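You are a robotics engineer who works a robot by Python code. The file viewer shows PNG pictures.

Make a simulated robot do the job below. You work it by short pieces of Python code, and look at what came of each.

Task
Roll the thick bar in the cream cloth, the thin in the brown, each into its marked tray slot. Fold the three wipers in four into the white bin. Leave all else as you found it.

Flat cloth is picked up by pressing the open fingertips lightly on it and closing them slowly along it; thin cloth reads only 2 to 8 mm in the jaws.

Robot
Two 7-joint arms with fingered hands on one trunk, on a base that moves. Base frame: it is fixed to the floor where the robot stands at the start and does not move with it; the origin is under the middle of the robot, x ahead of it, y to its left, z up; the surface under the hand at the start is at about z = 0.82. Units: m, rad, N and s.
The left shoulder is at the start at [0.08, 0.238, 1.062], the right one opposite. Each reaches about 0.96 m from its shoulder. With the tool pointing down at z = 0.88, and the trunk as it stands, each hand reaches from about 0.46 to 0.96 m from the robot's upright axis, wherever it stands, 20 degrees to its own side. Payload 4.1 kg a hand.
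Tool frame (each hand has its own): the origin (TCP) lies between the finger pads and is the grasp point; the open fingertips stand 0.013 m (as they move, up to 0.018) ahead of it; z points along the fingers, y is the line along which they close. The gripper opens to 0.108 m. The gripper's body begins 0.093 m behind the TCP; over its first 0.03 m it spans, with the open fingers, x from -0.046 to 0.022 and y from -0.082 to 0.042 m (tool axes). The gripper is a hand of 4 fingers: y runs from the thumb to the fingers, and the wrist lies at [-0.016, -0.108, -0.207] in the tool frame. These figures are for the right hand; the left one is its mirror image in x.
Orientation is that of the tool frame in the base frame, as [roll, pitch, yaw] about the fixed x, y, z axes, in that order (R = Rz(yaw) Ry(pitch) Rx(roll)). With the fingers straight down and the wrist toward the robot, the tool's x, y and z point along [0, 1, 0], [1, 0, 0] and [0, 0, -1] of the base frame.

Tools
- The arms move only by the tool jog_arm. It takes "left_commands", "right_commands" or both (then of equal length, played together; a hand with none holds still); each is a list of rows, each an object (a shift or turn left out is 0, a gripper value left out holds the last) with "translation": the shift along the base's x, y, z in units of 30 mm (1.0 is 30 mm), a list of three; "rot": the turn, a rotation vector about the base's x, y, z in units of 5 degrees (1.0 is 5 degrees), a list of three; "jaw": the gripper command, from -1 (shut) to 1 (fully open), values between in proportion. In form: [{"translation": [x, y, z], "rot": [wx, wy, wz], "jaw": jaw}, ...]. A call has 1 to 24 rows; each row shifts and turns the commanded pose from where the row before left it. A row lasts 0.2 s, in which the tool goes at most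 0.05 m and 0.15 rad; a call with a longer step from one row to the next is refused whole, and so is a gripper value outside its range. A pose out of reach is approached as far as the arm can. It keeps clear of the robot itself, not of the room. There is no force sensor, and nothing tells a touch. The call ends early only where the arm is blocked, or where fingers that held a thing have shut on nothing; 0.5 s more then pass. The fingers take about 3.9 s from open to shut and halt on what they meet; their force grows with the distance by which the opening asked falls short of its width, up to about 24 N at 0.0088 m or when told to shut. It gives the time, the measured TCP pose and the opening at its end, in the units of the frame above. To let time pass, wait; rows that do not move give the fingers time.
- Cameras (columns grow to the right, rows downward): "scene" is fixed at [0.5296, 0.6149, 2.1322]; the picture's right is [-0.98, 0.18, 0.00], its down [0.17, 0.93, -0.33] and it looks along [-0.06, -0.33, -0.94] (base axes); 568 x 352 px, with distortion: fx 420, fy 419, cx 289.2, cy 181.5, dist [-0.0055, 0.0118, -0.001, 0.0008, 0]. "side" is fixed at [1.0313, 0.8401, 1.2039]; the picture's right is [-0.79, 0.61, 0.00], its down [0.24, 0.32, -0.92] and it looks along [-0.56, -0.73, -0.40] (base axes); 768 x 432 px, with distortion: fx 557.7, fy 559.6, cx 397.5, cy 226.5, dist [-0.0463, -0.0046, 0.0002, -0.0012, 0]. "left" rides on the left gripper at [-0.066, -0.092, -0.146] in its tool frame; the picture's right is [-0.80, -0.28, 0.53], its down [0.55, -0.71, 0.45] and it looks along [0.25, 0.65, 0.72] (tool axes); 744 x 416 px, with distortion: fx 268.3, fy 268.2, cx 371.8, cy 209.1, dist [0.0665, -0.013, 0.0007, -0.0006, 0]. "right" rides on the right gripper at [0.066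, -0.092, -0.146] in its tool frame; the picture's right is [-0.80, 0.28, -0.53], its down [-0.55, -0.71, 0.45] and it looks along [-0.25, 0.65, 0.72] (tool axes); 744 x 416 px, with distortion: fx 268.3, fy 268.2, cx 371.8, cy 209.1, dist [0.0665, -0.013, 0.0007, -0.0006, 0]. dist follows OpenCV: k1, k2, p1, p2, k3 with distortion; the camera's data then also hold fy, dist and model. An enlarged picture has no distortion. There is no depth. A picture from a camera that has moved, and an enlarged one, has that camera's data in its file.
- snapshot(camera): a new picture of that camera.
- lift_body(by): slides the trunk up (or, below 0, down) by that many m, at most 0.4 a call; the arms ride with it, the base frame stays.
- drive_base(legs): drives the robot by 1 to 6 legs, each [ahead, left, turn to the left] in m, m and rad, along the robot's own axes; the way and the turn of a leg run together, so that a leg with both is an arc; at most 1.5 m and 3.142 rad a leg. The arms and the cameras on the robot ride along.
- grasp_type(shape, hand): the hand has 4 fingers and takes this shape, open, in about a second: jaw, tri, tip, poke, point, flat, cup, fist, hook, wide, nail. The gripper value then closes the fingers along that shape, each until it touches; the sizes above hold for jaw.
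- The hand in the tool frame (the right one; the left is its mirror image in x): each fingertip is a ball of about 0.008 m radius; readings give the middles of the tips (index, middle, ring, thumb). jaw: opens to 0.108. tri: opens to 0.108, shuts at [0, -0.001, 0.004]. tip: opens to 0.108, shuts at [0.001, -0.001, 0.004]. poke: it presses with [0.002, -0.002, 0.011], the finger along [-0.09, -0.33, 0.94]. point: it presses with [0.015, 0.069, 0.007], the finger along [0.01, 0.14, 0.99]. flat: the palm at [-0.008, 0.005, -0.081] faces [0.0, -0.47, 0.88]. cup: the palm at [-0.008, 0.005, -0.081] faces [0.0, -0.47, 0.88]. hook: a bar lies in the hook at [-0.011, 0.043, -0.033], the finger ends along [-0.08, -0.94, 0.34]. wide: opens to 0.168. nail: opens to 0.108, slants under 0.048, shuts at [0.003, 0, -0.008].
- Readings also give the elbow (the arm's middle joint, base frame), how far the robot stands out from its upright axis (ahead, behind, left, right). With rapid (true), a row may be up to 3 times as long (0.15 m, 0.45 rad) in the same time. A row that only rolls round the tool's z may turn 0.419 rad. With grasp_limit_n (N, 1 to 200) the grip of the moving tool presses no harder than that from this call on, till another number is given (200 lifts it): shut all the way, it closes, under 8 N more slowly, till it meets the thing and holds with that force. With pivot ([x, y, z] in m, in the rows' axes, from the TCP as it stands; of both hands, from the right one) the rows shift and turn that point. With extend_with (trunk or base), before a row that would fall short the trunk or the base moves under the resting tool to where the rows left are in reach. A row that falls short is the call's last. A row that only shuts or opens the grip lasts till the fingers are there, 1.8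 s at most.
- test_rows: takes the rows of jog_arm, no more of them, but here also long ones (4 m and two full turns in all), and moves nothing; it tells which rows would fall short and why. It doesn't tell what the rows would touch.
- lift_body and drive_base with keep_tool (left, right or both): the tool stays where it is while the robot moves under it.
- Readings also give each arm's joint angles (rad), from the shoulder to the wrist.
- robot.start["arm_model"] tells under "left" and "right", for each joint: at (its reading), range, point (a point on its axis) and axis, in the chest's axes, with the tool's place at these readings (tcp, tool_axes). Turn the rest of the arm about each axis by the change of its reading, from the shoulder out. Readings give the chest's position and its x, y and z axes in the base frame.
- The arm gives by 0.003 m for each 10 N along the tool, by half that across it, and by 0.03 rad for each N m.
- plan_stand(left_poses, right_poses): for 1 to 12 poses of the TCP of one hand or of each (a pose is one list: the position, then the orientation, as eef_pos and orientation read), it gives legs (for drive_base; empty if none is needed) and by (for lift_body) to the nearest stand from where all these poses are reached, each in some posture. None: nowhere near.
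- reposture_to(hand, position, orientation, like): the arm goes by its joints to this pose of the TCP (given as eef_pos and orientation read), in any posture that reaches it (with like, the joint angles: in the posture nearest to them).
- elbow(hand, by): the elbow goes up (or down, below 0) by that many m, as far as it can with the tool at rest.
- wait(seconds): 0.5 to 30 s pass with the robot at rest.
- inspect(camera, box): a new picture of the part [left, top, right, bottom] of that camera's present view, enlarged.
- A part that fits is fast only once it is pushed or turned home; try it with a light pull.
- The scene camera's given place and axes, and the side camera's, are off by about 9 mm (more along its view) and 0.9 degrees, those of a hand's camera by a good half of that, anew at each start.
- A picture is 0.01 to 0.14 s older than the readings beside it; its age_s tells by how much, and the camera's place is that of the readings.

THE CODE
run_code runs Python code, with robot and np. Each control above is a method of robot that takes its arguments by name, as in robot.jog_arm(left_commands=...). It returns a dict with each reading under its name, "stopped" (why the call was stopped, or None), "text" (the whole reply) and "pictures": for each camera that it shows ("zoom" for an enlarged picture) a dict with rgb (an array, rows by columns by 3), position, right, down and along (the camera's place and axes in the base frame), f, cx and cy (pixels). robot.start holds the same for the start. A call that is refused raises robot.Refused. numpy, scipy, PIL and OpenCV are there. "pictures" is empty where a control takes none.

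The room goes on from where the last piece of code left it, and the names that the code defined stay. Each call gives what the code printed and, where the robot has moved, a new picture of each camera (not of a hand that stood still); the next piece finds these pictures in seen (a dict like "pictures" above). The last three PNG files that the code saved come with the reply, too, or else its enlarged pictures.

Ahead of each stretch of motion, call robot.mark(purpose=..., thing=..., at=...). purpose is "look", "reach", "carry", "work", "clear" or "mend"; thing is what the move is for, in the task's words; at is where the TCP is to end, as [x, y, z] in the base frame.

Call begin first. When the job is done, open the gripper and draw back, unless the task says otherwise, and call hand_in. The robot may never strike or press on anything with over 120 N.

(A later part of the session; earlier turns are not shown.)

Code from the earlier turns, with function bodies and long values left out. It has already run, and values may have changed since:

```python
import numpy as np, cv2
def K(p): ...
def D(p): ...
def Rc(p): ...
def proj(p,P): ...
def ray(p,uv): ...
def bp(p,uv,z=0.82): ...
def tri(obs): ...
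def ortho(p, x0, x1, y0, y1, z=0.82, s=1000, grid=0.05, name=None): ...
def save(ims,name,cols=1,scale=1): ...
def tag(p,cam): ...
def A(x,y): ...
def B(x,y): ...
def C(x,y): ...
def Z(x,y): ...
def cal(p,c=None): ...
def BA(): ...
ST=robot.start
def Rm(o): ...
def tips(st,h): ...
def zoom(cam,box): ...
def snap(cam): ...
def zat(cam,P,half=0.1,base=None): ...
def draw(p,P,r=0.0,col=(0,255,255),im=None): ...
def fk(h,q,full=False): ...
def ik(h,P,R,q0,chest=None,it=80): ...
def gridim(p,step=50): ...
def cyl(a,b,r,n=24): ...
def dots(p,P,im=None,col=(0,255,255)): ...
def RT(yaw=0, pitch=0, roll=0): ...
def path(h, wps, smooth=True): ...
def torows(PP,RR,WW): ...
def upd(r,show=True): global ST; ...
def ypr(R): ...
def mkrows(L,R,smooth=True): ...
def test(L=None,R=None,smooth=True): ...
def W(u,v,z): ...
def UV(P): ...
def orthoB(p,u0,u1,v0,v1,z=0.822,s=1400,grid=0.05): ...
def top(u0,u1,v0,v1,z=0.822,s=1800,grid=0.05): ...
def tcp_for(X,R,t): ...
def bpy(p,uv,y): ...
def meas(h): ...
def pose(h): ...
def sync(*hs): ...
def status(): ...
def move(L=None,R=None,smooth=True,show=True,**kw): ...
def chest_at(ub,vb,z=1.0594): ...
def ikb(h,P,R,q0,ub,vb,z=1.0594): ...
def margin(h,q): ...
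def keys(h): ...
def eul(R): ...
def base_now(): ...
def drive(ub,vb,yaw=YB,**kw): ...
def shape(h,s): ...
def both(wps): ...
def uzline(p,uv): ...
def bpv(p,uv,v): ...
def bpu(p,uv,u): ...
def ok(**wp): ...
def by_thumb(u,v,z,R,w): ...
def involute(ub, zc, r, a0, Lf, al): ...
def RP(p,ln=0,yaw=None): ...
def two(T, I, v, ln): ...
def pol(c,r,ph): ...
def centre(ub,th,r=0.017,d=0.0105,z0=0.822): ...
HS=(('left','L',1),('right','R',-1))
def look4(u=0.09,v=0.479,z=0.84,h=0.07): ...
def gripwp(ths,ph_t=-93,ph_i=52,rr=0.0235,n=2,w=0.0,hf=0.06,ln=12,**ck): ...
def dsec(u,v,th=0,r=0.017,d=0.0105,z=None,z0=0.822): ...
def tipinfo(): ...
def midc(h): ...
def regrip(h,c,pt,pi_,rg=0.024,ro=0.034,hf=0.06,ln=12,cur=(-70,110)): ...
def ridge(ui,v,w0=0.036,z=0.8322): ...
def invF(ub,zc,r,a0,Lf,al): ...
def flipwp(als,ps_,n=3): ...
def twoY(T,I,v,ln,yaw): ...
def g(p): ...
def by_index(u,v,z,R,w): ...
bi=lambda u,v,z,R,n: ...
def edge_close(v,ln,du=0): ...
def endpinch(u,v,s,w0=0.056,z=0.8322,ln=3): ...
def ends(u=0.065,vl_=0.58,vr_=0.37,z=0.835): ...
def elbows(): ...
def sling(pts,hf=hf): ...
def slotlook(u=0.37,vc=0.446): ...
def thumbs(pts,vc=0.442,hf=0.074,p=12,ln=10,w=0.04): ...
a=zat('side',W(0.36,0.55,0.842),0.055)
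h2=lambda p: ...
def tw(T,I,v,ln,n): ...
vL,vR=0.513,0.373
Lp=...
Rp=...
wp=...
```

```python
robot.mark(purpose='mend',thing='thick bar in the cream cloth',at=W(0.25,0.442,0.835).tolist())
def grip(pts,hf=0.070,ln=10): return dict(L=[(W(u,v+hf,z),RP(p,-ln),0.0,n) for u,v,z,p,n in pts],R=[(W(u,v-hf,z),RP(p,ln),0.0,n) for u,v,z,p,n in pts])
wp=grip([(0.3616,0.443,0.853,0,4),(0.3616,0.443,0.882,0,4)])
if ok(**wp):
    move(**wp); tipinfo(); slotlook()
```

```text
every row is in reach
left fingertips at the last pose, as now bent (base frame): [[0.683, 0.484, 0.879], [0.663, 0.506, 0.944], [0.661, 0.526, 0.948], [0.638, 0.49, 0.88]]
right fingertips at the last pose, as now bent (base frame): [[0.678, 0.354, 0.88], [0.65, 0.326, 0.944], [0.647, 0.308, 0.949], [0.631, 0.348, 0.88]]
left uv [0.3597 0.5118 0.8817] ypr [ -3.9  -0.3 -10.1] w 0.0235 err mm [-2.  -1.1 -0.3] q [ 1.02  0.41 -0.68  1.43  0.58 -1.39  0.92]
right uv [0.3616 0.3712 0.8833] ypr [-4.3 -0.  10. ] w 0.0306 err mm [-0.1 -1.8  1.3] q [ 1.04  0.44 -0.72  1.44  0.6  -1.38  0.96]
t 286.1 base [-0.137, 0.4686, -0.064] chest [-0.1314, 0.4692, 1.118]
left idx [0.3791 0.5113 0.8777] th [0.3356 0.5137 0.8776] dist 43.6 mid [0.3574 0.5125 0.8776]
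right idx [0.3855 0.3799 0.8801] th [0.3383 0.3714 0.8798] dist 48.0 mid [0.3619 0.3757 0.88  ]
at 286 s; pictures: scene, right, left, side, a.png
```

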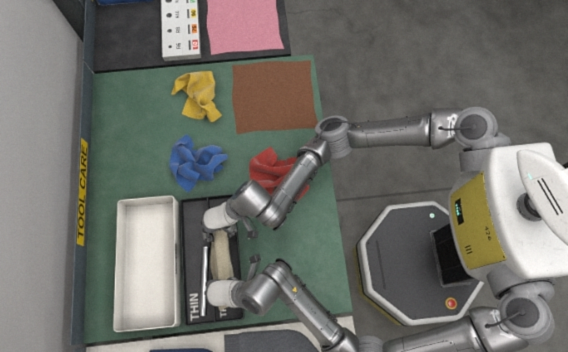

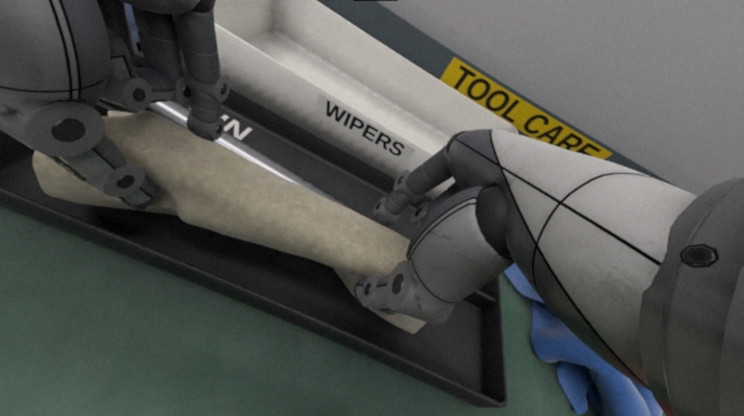

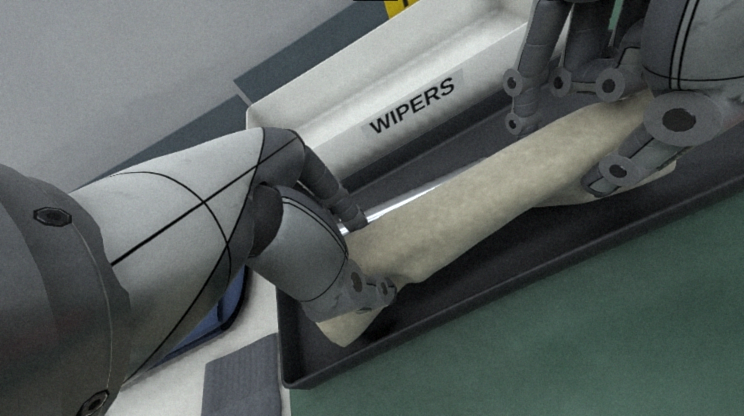

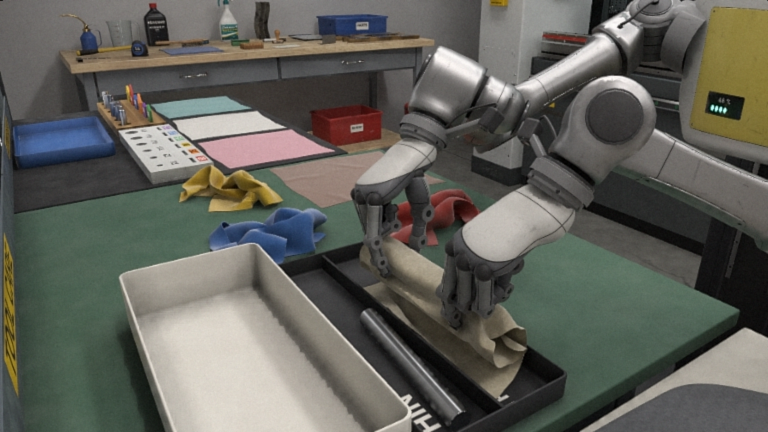

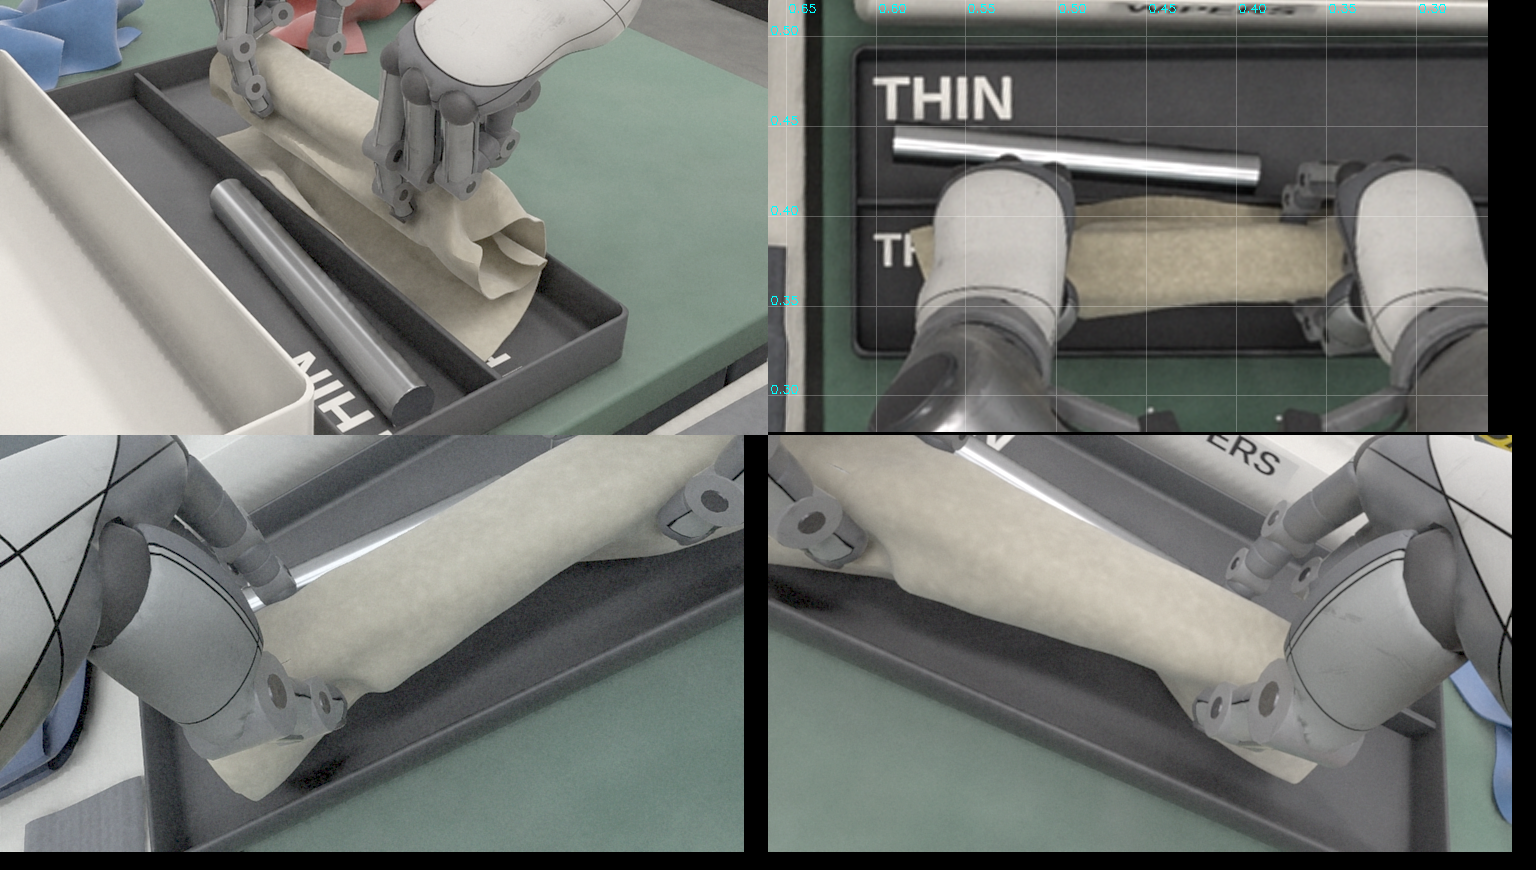

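```python
wp=grip([(0.355,0.443,0.92,0,3),(0.28,0.445,0.935,0,4),(0.185,0.447,0.925,0,5),(0.195,0.447,0.897,0,3),(0.225,0.447,0.868,0,3),(0.262,0.447,0.855,0,3)])
def blook(u=0.25,vc=0.447,z=0.84):
    save([g(zat('side',W(u,vc+0.05,z),0.09)),top(u-0.13,u+0.11,vc-0.2,vc+0.2),g(zat('left',W(u-0.02,vc+0.03,z),0.10)),g(zat('right',W(u-0.02,vc-0.03,z),0.10))],'a.png',2)
if ok(**wp):
    move(**wp); tipinfo(); elbows(); blook()
```

```text
every row is in reach
left fingertips at the last pose, as now bent (base frame): [[0.584, 0.495, 0.852], [0.564, 0.517, 0.916], [0.562, 0.536, 0.921], [0.539, 0.5, 0.852]]
right fingertips at the last pose, as now bent (base frame): [[0.58, 0.364, 0.853], [0.551, 0.337, 0.917], [0.548, 0.319, 0.922], [0.532, 0.358, 0.853]]
left uv [0.2597 0.5163 0.856 ] ypr [ -3.8  -0.2 -10. ] w 0.0231 err mm [-2.3 -0.5  1. ] q [ 0.83  0.48 -0.7   1.83  0.5  -1.55  1.07]
right uv [0.2608 0.3754 0.8561] ypr [-4.  -0.1 10.1] w 0.0301 err mm [-1.3 -1.6  1.1] q [ 0.86  0.5  -0.75  1.83  0.52 -1.52  1.13]
t 290.9 base [-0.137, 0.4686, -0.064] chest [-0.1327, 0.4694, 1.1168]
left idx [0.2796 0.5133 0.8511] th [0.2356 0.5182 0.8519] dist 44.3 mid [0.2576 0.5157 0.8515]
right idx [0.2846 0.3842 0.8529] th [0.2375 0.3754 0.8526] dist 47.9 mid [0.261  0.3798 0.8528]
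left elbow [-0.0573  0.796   0.91  ]
right elbow [-0.0496  0.0829  0.922 ]
at 291 s; pictures: scene, right, left, side, a.png
```

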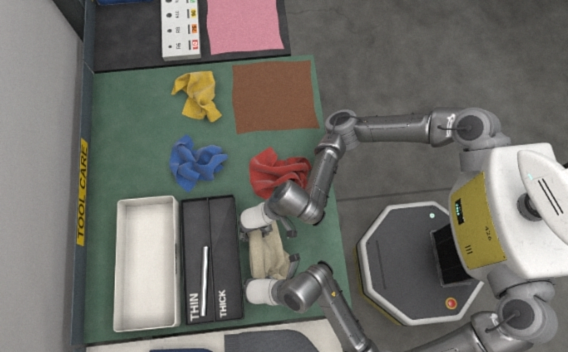

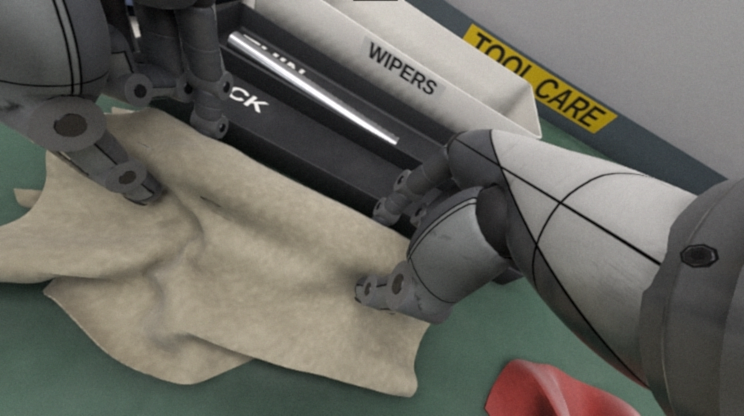

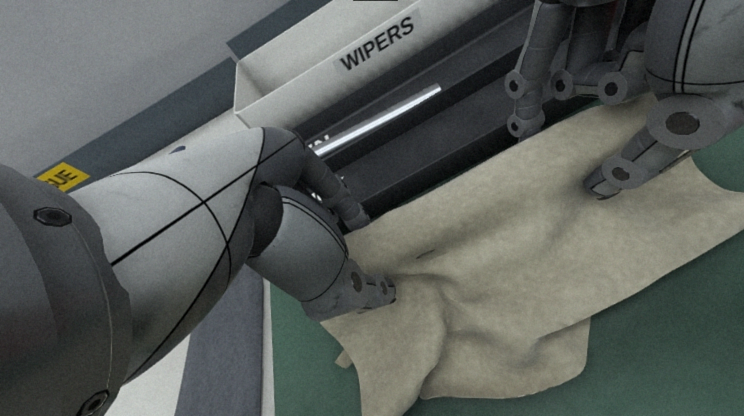

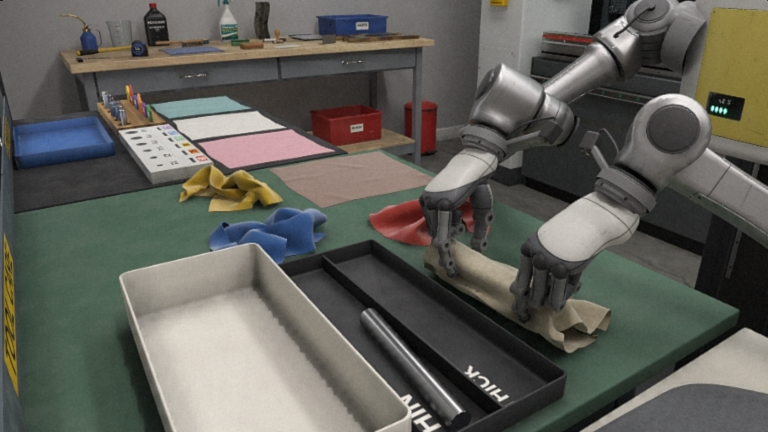

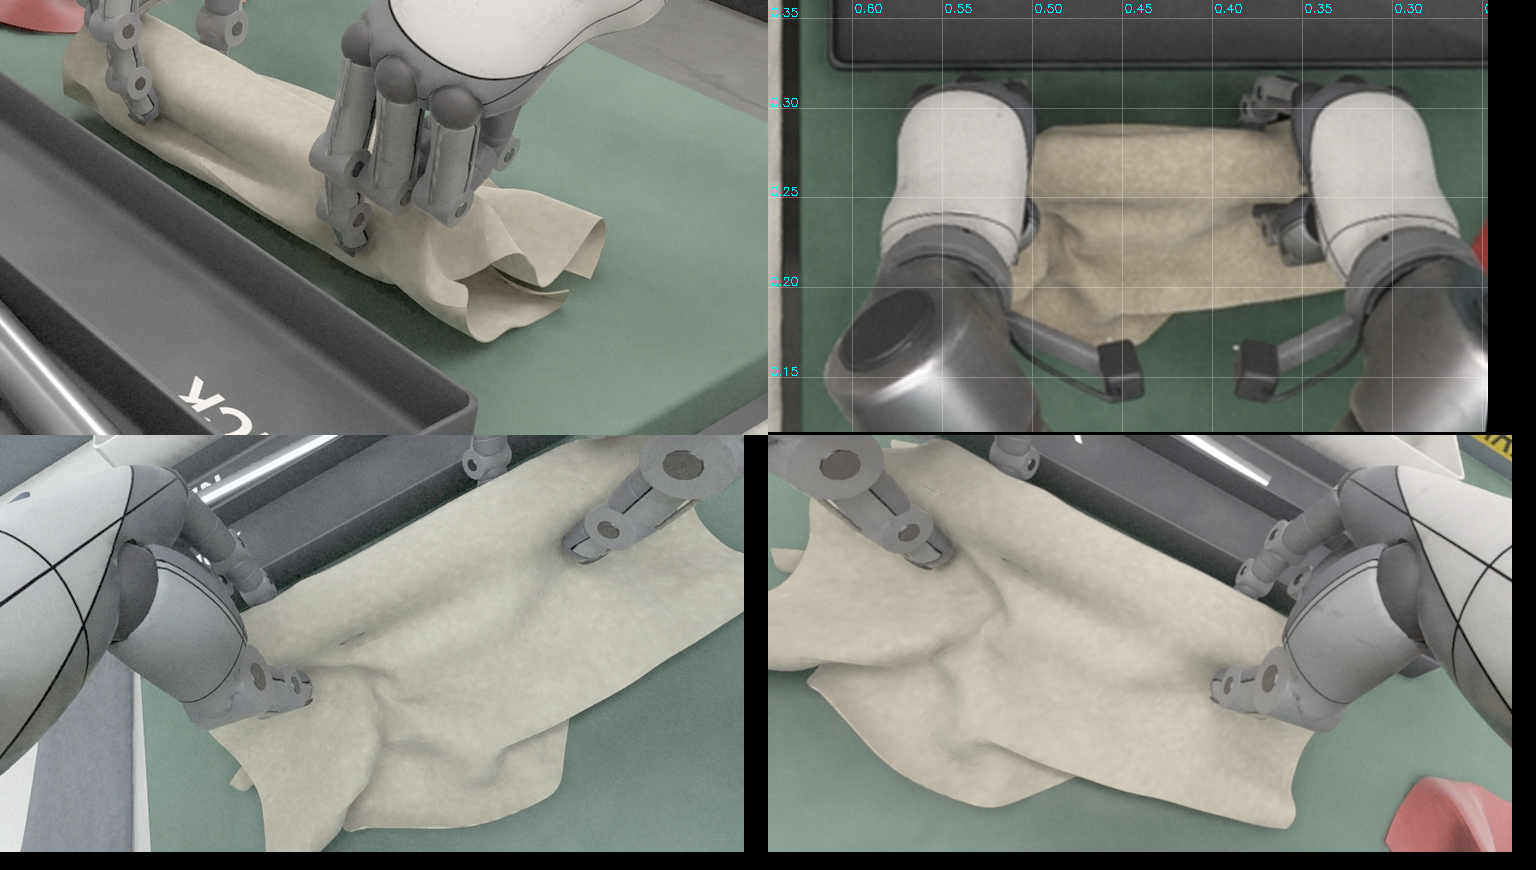

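```python
wp=grip([(0.251,0.447,0.843,0,3),(0.248,0.447,0.8335,0,3)])
if ok(**wp):
    move(**wp); tipinfo()
    f=lambda v,ln:[(W(0.248,v,0.834),RP(0,ln),0.04,2),(W(0.248,v,0.837),RP(0,ln),0.056,4),(W(0.246,v,0.885),RP(8,ln),0.06,4)]
    wp=dict(L=f(0.517,-10),R=f(0.377,10))
    if ok(smooth=False,**wp): move(smooth=False,**wp); elbows(); blook()
```

```text
every row is in reach
left fingertips at the last pose, as now bent (base frame): [[0.57, 0.494, 0.83], [0.55, 0.518, 0.895], [0.548, 0.537, 0.9], [0.525, 0.501, 0.83]]
right fingertips at the last pose, as now bent (base frame): [[0.566, 0.365, 0.831], [0.537, 0.338, 0.895], [0.534, 0.32, 0.9], [0.519, 0.359, 0.832]]
left uv [0.2462 0.5163 0.8343] ypr [ -3.8  -0.2 -10. ] w 0.0231 err mm [-1.9 -0.6  0.8] q [ 0.78  0.48 -0.72  1.86  0.46 -1.53  1.09]
right uv [0.2468 0.3754 0.835 ] ypr [-4.  -0.1 10.1] w 0.0304 err mm [-1.3 -1.5  1.5] q [ 0.81  0.5  -0.77  1.86  0.48 -1.51  1.14]
t 292.7 base [-0.137, 0.4686, -0.064] chest [-0.1327, 0.4693, 1.1166]
left idx [0.266  0.5133 0.8294] th [0.222  0.5182 0.8302] dist 44.3 mid [0.244  0.5157 0.8298]
right idx [0.2706 0.3843 0.8318] th [0.2235 0.3755 0.8315] dist 47.9 mid [0.247  0.3799 0.8316]
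every row is in reach
left fingertips at the last pose, as now bent (base frame): [[0.568, 0.494, 0.884], [0.539, 0.519, 0.946], [0.537, 0.538, 0.95], [0.524, 0.501, 0.878]]
right fingertips at the last pose, as now bent (base frame): [[0.564, 0.365, 0.886], [0.527, 0.338, 0.946], [0.523, 0.32, 0.95], [0.517, 0.359, 0.88]]
left uv [0.244  0.5163 0.8864] ypr [-5.3  7.9 -9.7] w 0.0612 err mm [-2.1 -0.5  1.4] q [ 0.8   0.51 -0.72  1.97  0.37 -1.55  1.11]
right uv [0.2444 0.3754 0.8864] ypr [-2.6  8.3  9.7] w 0.0612 err mm [-1.7 -1.5  1.4] q [ 0.83  0.53 -0.77  1.96  0.38 -1.53  1.17]
t 296.4 base [-0.137, 0.4686, -0.064] chest [-0.1341, 0.4694, 1.1174]
left elbow [-0.0661  0.8084  0.905 ]
right elbow [-0.0588  0.0702  0.916 ]
at 297 s; pictures: scene, right, left, side, a.png
```

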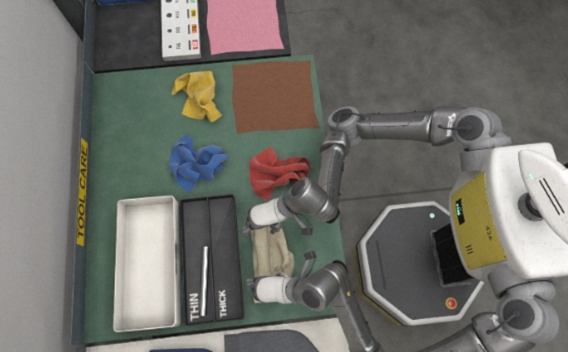

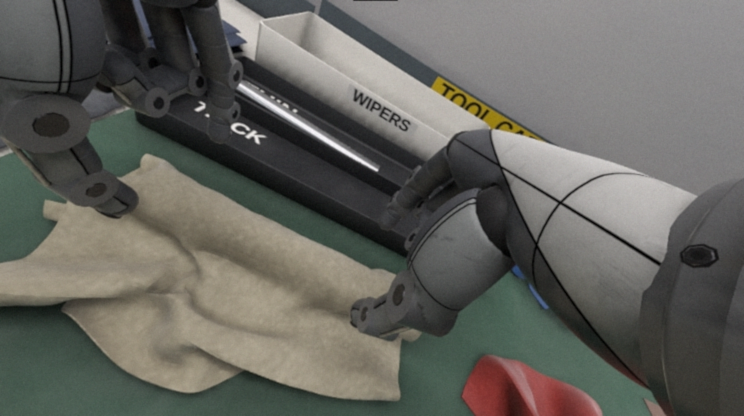

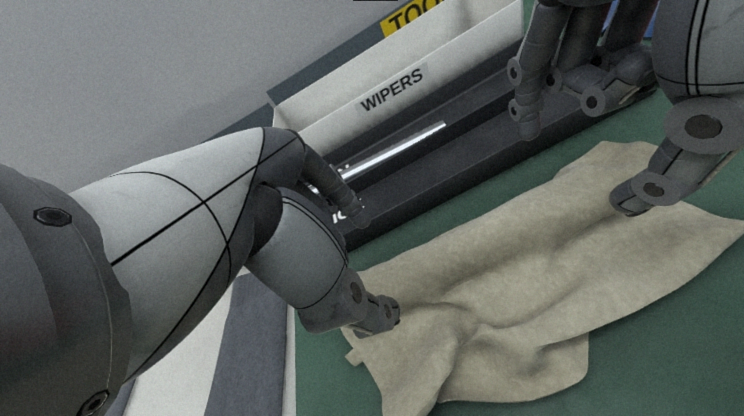

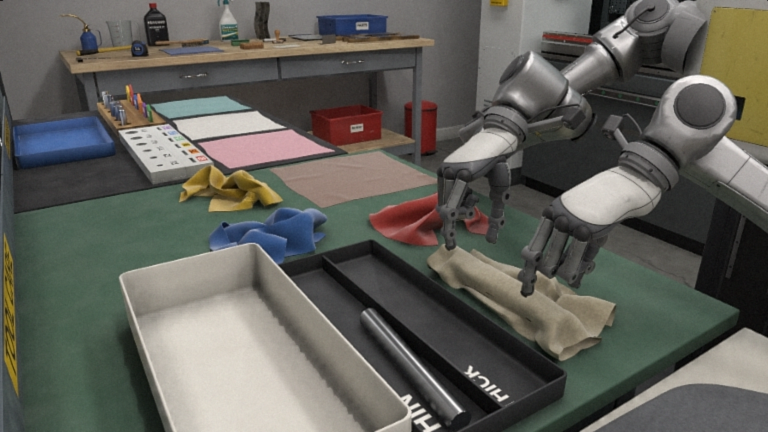

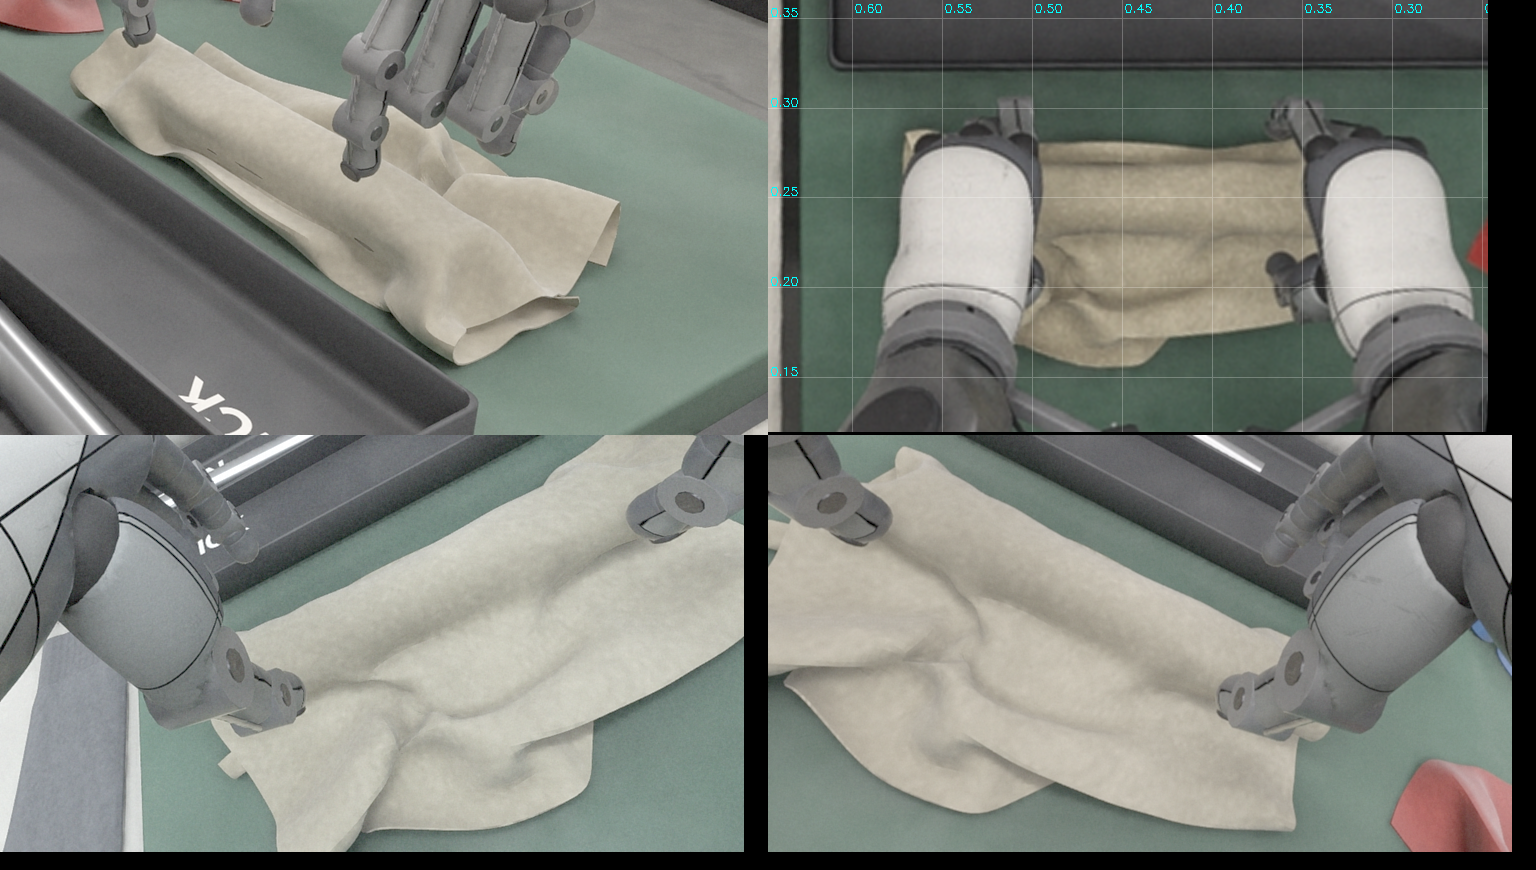

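```python
a=zat('side',W(0.25,0.45,0.845),0.04); b=zat('left',W(0.25,0.44,0.85),0.05); c_=zat('right',W(0.25,0.45,0.85),0.05)
def cand(p,uc,zc,flat,v0=0.40,v1=0.49,R=0.017,h=0.0105):
    im=g(p).copy(); q=cal(p)
    for v in(v0,v1):
        th=np.radians(np.arange(0,361,4)); x=R*np.cos(th); y=R*np.sin(th)
        y=np.minimum(y,h) if flat=='up' else np.maximum(y,-h)
        uv=proj(q,[W(uc+xx,v,zc+yy) for xx,yy in zip(x,y)])
        cv2.polylines(im,[np.int32(uv*8)],True,(255,0,0) if flat=='up' else (0,0,255),1,cv2.LINE_AA,3)
    return im
ims=[]
for p in(a,b,c_):
    ims+= [cand(p,0.249,0.839,'up',0.425,0.465),cand(p,0.249,0.8325,'down',0.425,0.465)]
save(ims,'a.png',2)
```

```text
at 297 s; pictures: a.png
```

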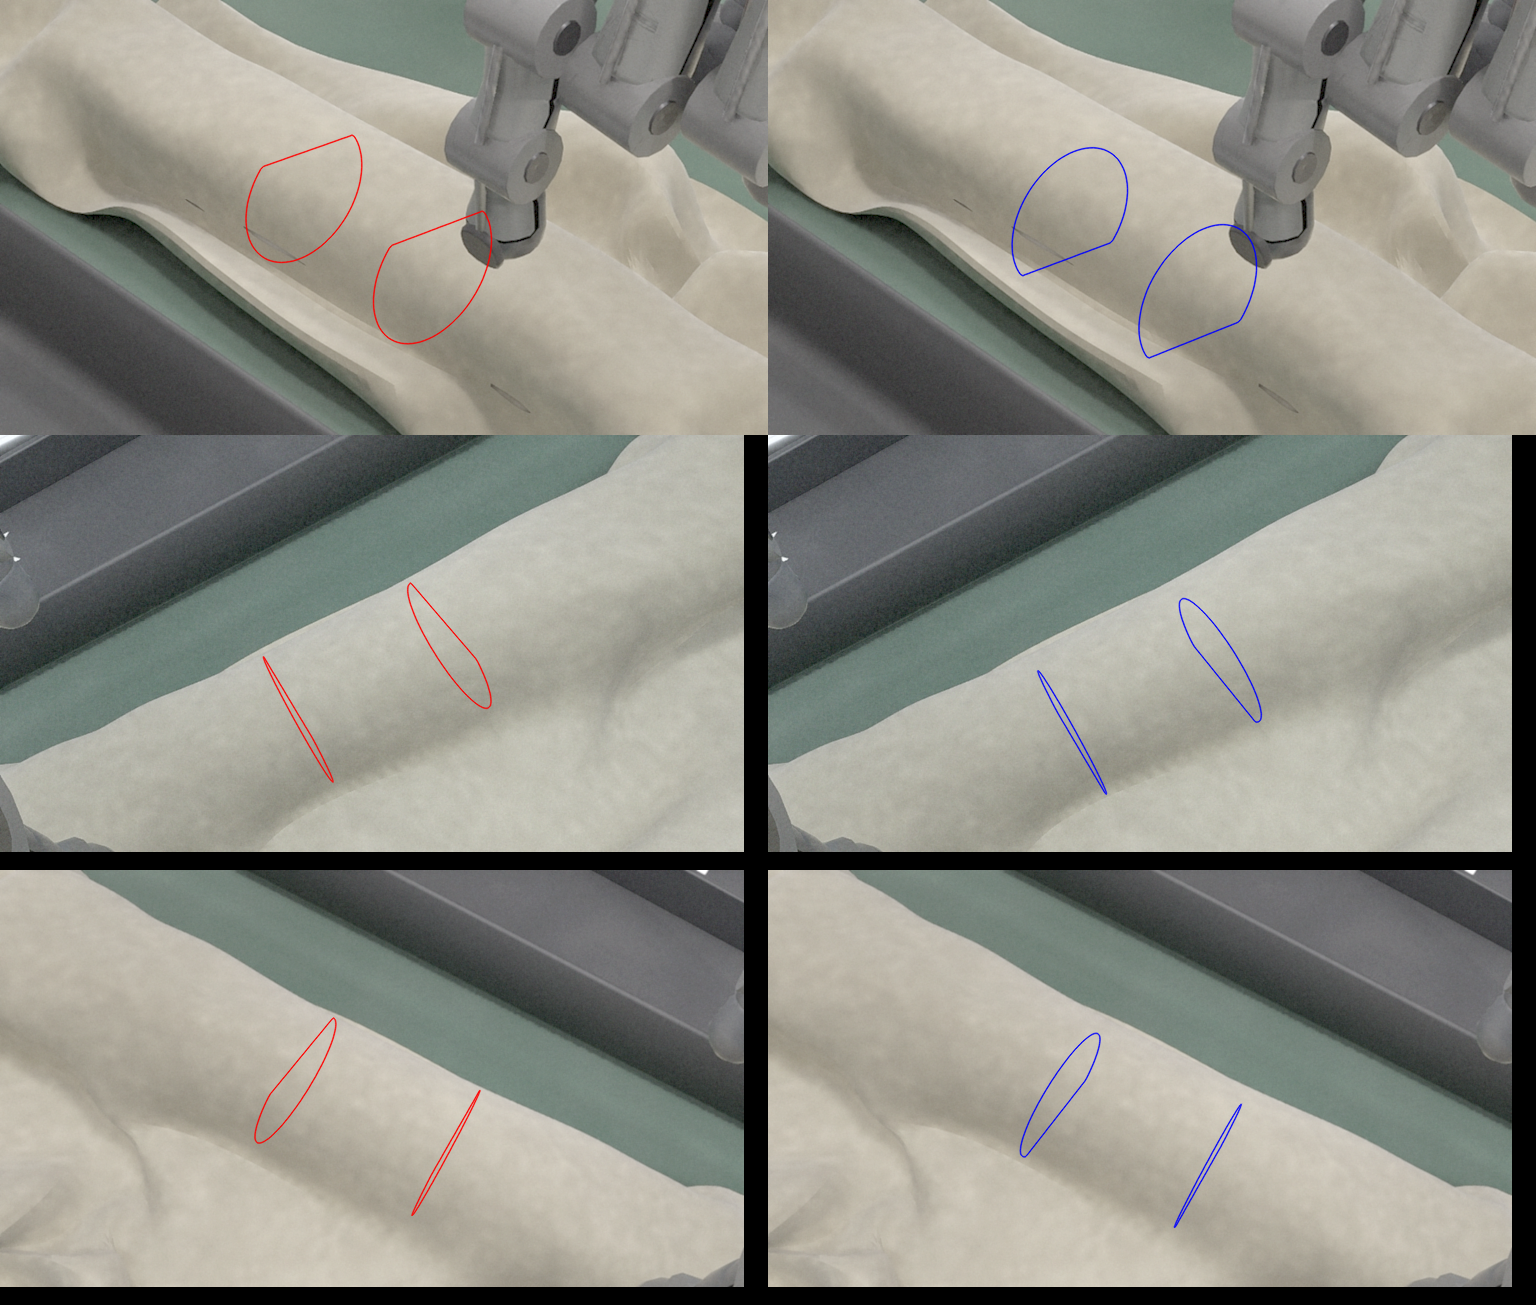

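```python
robot.mark(purpose='work',thing='cream cloth',at=W(0.13,0.447,0.835).tolist())
def idx(pts,vs=(0.52,0.372),p=-4,ln=9,w=0.07):
    o={}
    for (h,k,s),v in zip(HS,vs):
        R=RP(p,-ln*s); o[k]=[(by_index(u,v,z,R,w),R,w,n) for u,z,n in pts]
    return o
wp=idx([(0.225,0.882,4),(0.206,0.858,3),(0.206,0.826,4),(0.180,0.826,5)])
if ok(**wp):
    move(**wp); tipinfo(); elbows(); blook()
```

```text
every row is in reach
left fingertips at the last pose, as now bent (base frame): [[0.476, 0.506, 0.827], [0.44, 0.527, 0.883], [0.438, 0.545, 0.889], [0.402, 0.515, 0.833]]
right fingertips at the last pose, as now bent (base frame): [[0.467, 0.358, 0.828], [0.428, 0.342, 0.883], [0.424, 0.324, 0.889], [0.392, 0.359, 0.833]]
left uv [0.1342 0.5197 0.8353] ypr [-3.1 -4.  -9.2] w 0.0702 err mm [-2.7 -0.7  2.7] q [ 0.66  0.51 -0.74  2.19  0.45 -1.77  1.21]
right uv [0.1353 0.3696 0.8357] ypr [-4.3 -3.5  9.2] w 0.0715 err mm [-1.7 -1.8  3.1] q [ 0.69  0.54 -0.79  2.19  0.46 -1.74  1.26]
t 300.6 base [-0.137, 0.4686, -0.064] chest [-0.1353, 0.4695, 1.1173]
left idx [0.1762 0.5189 0.8292] th [0.0908 0.5242 0.8343] dist 85.7 mid [0.1335 0.5216 0.8318]
right idx [0.1768 0.3714 0.8292] th [0.0921 0.3649 0.8345] dist 85.1 mid [0.1345 0.3682 0.8318]
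left elbow [-0.1061  0.8207  0.867 ]
right elbow [-0.0979  0.0546  0.879 ]
at 304 s; pictures: scene, right, left, side, a.png
```

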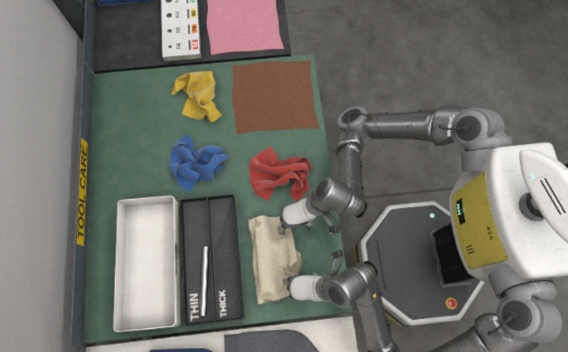

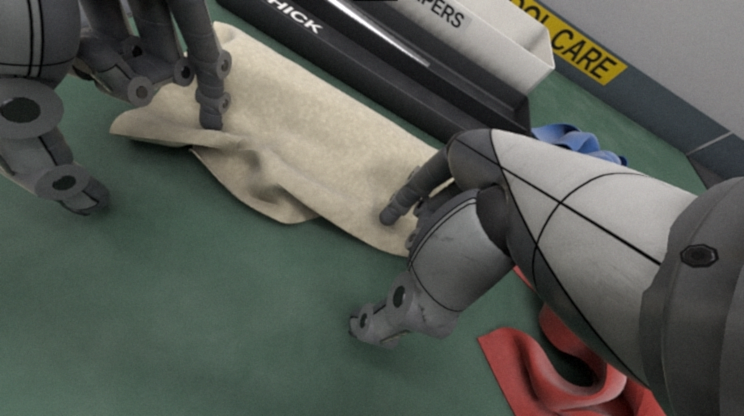

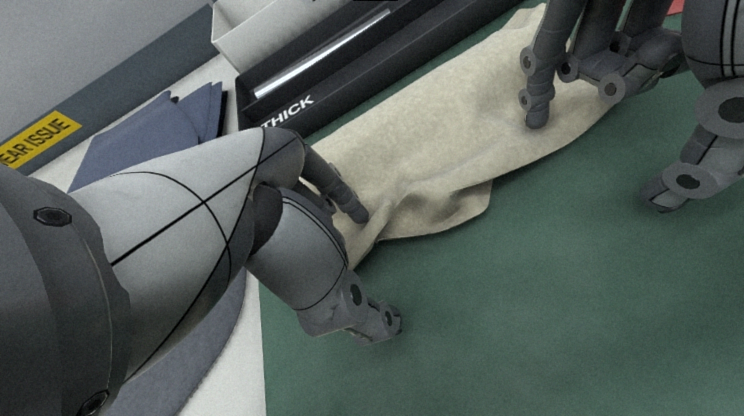

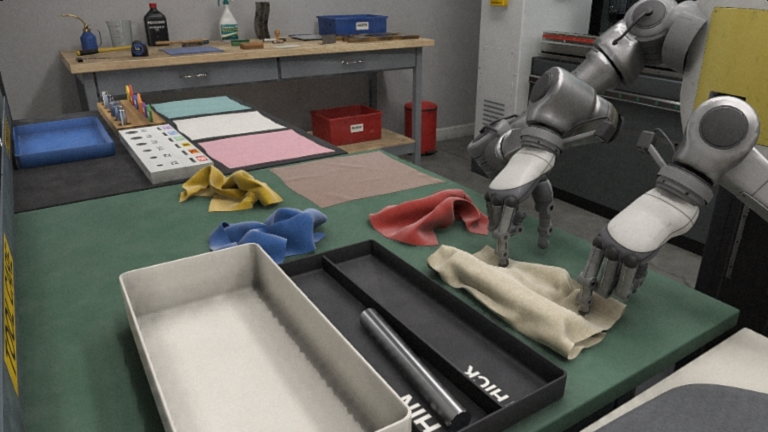

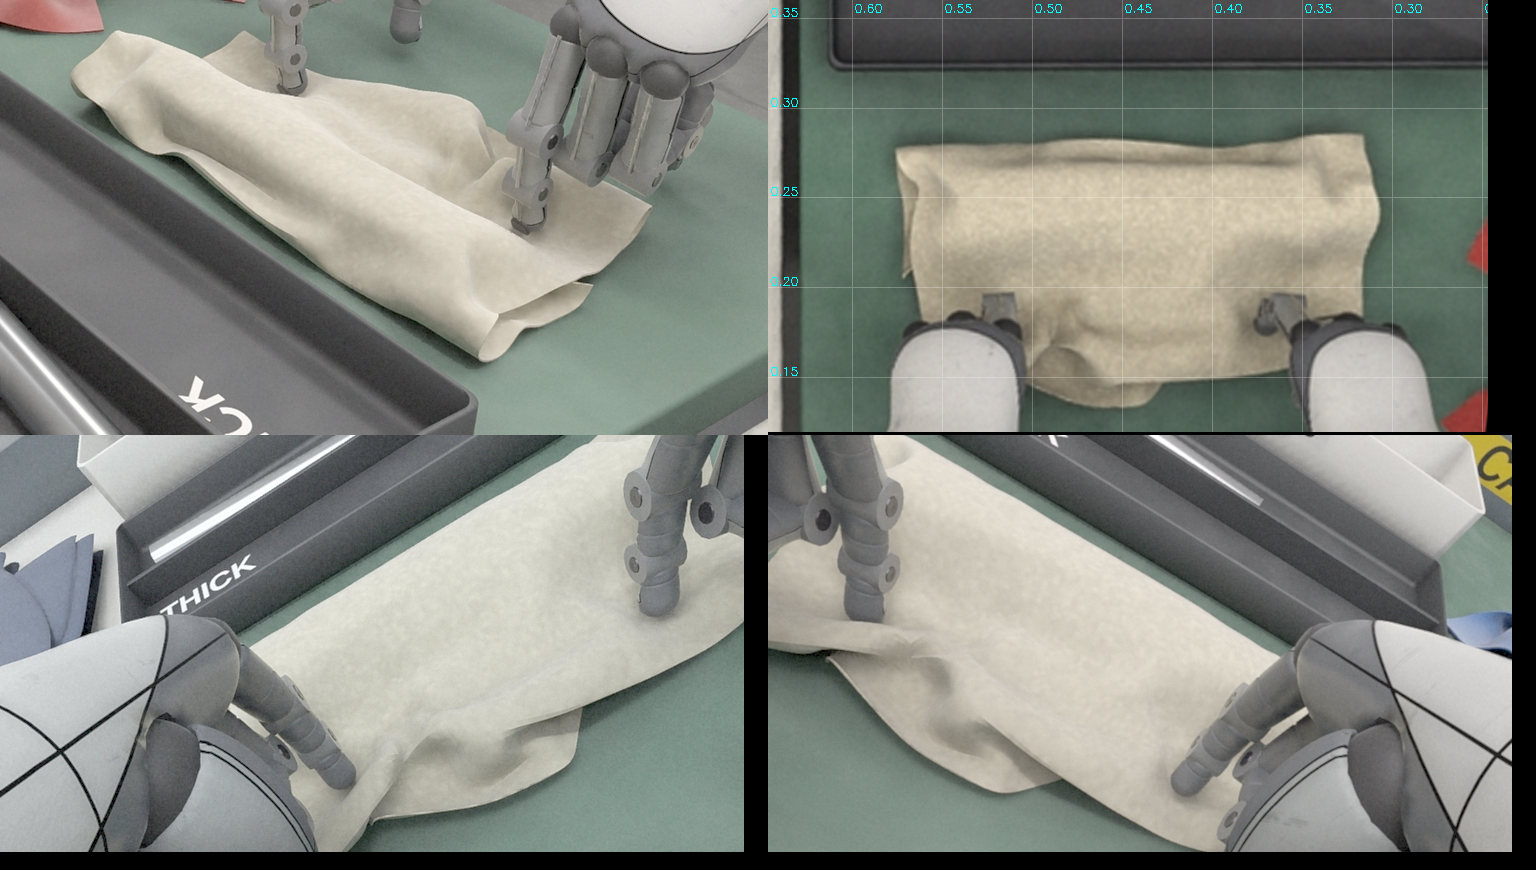

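```python
wp=dict(L=idx([(0.163,0.826,5)])['L'],R=idx([(0.152,0.826,5)])['R'])
if ok(**wp):
    move(**wp); tipinfo(); elbows(); blook()
```

```text
every row is in reach
left fingertips at the last pose, as now bent (base frame): [[0.465, 0.507, 0.827], [0.423, 0.528, 0.883], [0.421, 0.546, 0.889], [0.38, 0.518, 0.833]]
right fingertips at the last pose, as now bent (base frame): [[0.444, 0.36, 0.826], [0.4, 0.344, 0.883], [0.396, 0.326, 0.889], [0.359, 0.361, 0.833]]
left uv [0.1176 0.5194 0.8358] ypr [-3.1 -3.9 -9.2] w 0.0739 err mm [-2.4 -1.   3.2] q [ 0.64  0.51 -0.75  2.24  0.44 -1.8   1.22]
right uv [0.1074 0.3698 0.8358] ypr [-4.4 -3.6  9.2] w 0.07 err mm [-1.5 -1.5  3.2] q [ 0.66  0.54 -0.81  2.28  0.44 -1.79  1.29]
t 310.7 base [-0.137, 0.4686, -0.064] chest [-0.1355, 0.4695, 1.1174]
left idx [0.1596 0.5187 0.8287] th [0.0742 0.5239 0.8348] dist 85.8 mid [0.1169 0.5213 0.8318]
right idx [0.1475 0.3702 0.8297] th [0.0642 0.3651 0.8347] dist 83.6 mid [0.1058 0.3676 0.8322]
left elbow [-0.1122  0.8223  0.862 ]
right elbow [-0.1078  0.0529  0.871 ]
at 314 s; pictures: scene, right, left, side, a.png
```

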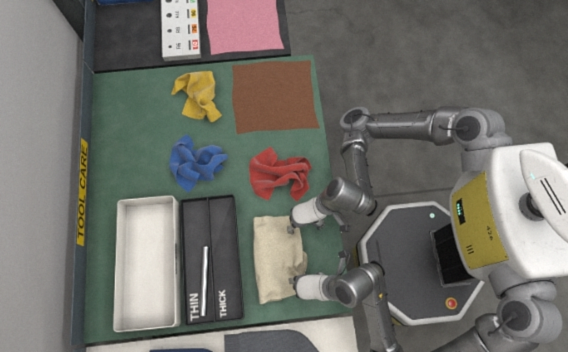

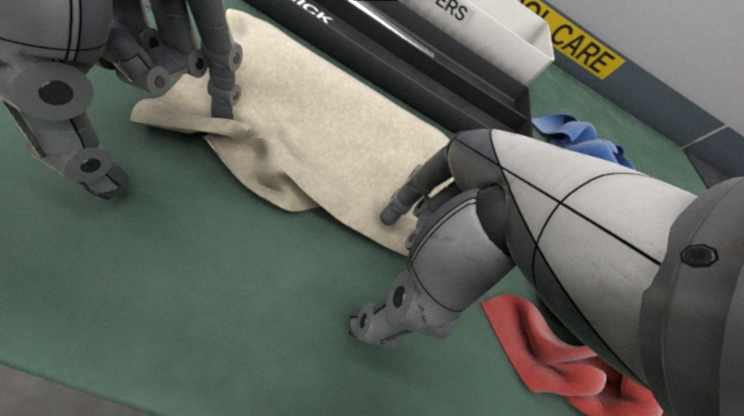

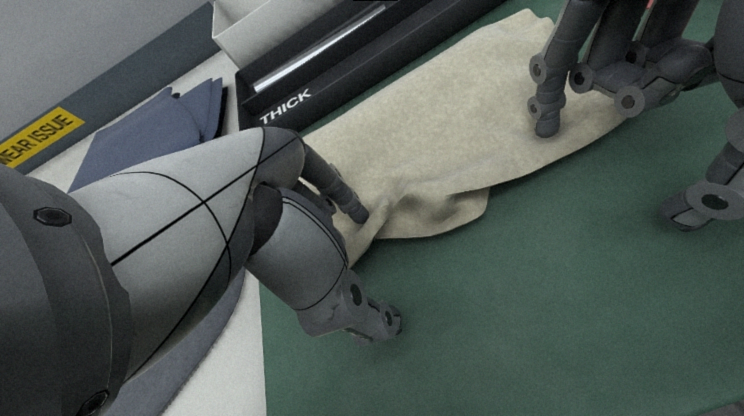

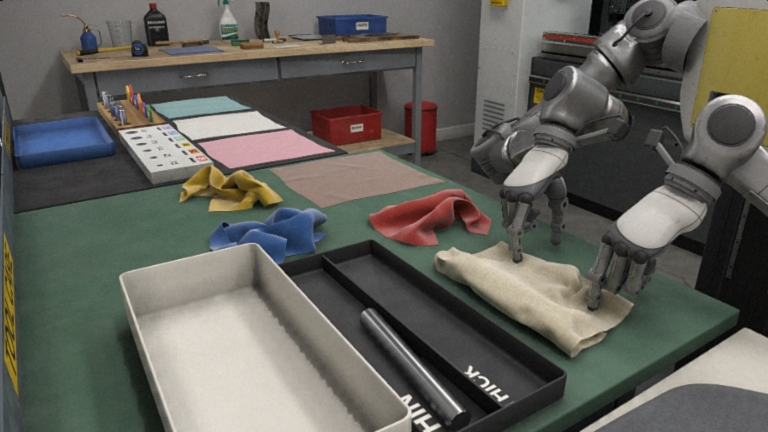

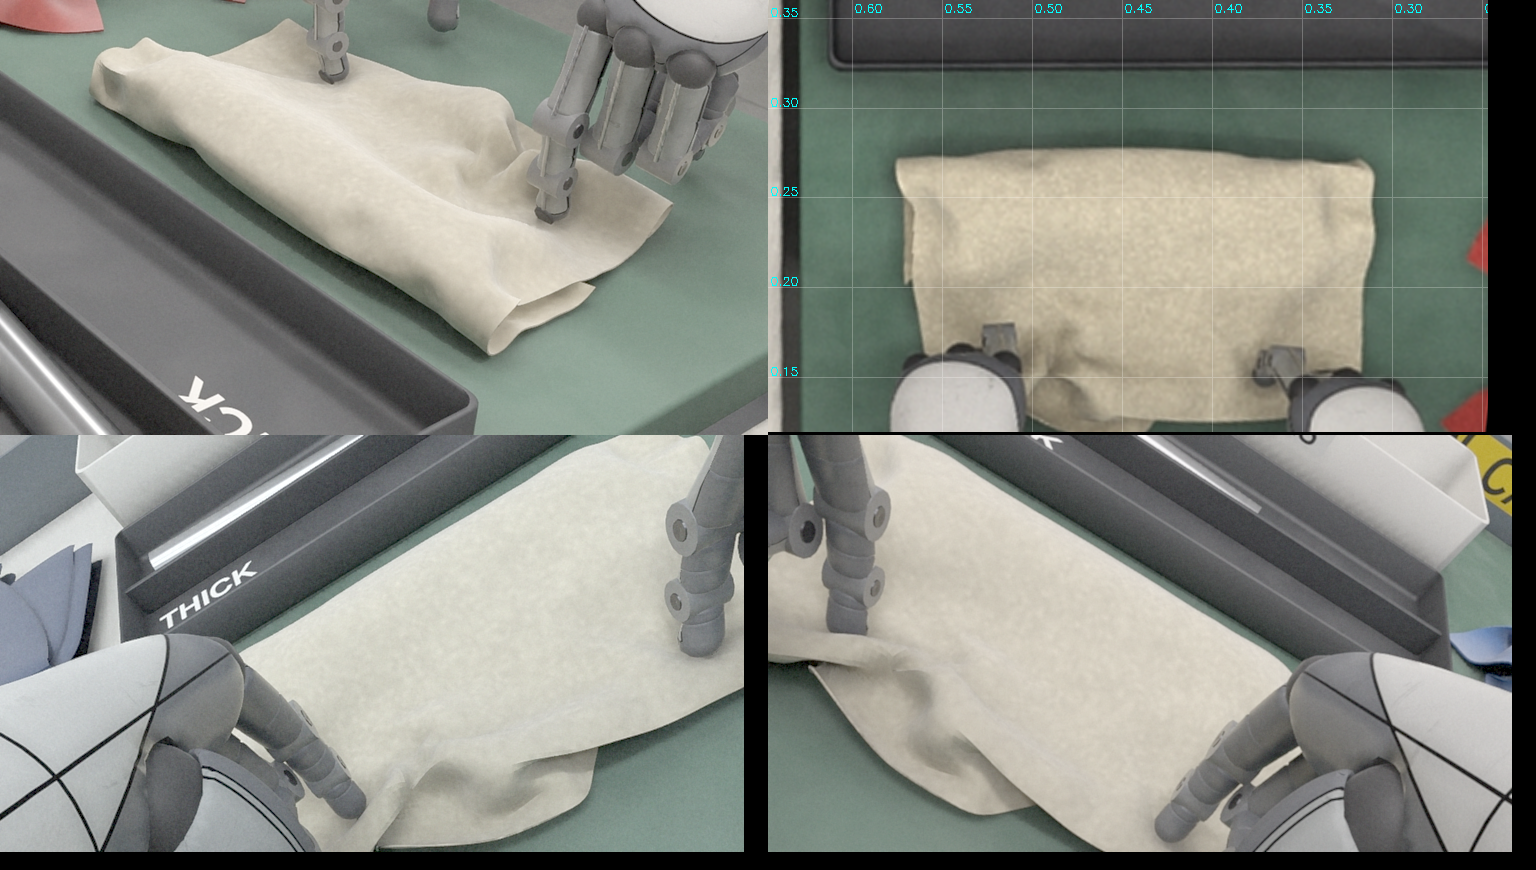

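```python
robot.mark(purpose='mend',thing='cream cloth',at=W(0.204,0.446,0.833).tolist())
vL,vR=0.521,0.371
def pre(v,ln,u0): return [(by_index(u0,v,0.848,RP(-3,ln),0.065),RP(-3,ln),0.065,2),tw((0.150,0.862),(0.208,0.862),v,ln,4),tw((0.155,0.8455),(0.213,0.8455),v,ln,2),tw((0.155,0.8265),(0.213,0.8265),v,ln,3)]
def clo(v,ln): return [tw((0.183,0.8265),(0.213,0.827),v,ln,7),(W(0.205,v,0.8315),RP(1,ln),0.0,2),(None,None,0.0,3)]
wp=dict(L=pre(vL,-9,0.166),R=pre(vR,9,0.155))
if ok(**wp):
    move(**wp); tipinfo()
    wp=dict(L=clo(vL,-9),R=clo(vR,9))
    if ok(smooth=False,**wp): move(smooth=False,**wp); tipinfo(); elbows(); blook(0.22)
```

```text
every row is in reach
left fingertips at the last pose, as now bent (base frame): [[0.529, 0.503, 0.826], [0.484, 0.525, 0.879], [0.481, 0.543, 0.886], [0.444, 0.514, 0.827]]
right fingertips at the last pose, as now bent (base frame): [[0.52, 0.355, 0.827], [0.472, 0.339, 0.88], [0.467, 0.321, 0.886], [0.434, 0.355, 0.827]]
left uv [0.1815 0.52   0.833 ] ypr [-4.  -0.2 -9.2] w 0.0414 err mm [-2.6 -1.3  3.5] q [ 0.7   0.52 -0.75  2.07  0.41 -1.64  1.16]
right uv [0.1824 0.369  0.8337] ypr [-3.7 -0.1  9. ] w 0.0422 err mm [-1.7 -1.4  4.2] q [ 0.73  0.54 -0.79  2.07  0.43 -1.63  1.2 ]
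t 318.3 base [-0.137, 0.4686, -0.064] chest [-0.1354, 0.4694, 1.1168]
left idx [0.2104 0.519  0.8286] th [0.153  0.5221 0.83  ] dist 57.5 mid [0.1817 0.5206 0.8293]
right idx [0.211  0.3699 0.8299] th [0.1533 0.3672 0.8308] dist 57.8 mid [0.1821 0.3686 0.8304]
every row is in reach
left fingertips at the last pose, as now bent (base frame): [[0.536, 0.503, 0.829], [0.504, 0.523, 0.881], [0.501, 0.542, 0.887], [0.479, 0.509, 0.829]]
right fingertips at the last pose, as now bent (base frame): [[0.527, 0.354, 0.83], [0.492, 0.339, 0.882], [0.487, 0.32, 0.888], [0.469, 0.356, 0.829]]
left uv [0.203  0.5202 0.8327] ypr [-4.1  0.7 -8.8] w 0.0053 err mm [-2.  -0.6  1.2] q [ 0.72  0.51 -0.75  2.01  0.41 -1.6   1.13]
right uv [0.2027 0.37   0.833 ] ypr [-3.4  1.1  9.3] w 0.0053 err mm [-2.3 -0.9  1.5] q [ 0.75  0.54 -0.8   2.02  0.42 -1.57  1.19]
t 321.9 base [-0.137, 0.4686, -0.064] chest [-0.1344, 0.4695, 1.1164]
left idx [0.2086 0.5185 0.8294] th [0.1935 0.5191 0.8308] dist 15.2 mid [0.201  0.5188 0.8301]
right idx [0.2072 0.3722 0.8312] th [0.1947 0.3711 0.8313] dist 12.5 mid [0.201  0.3716 0.8312]
left elbow [-0.0886  0.8149  0.881 ]
right elbow [-0.0812  0.0607  0.893 ]
at 326 s; pictures: scene, right, left, side, a.png
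```

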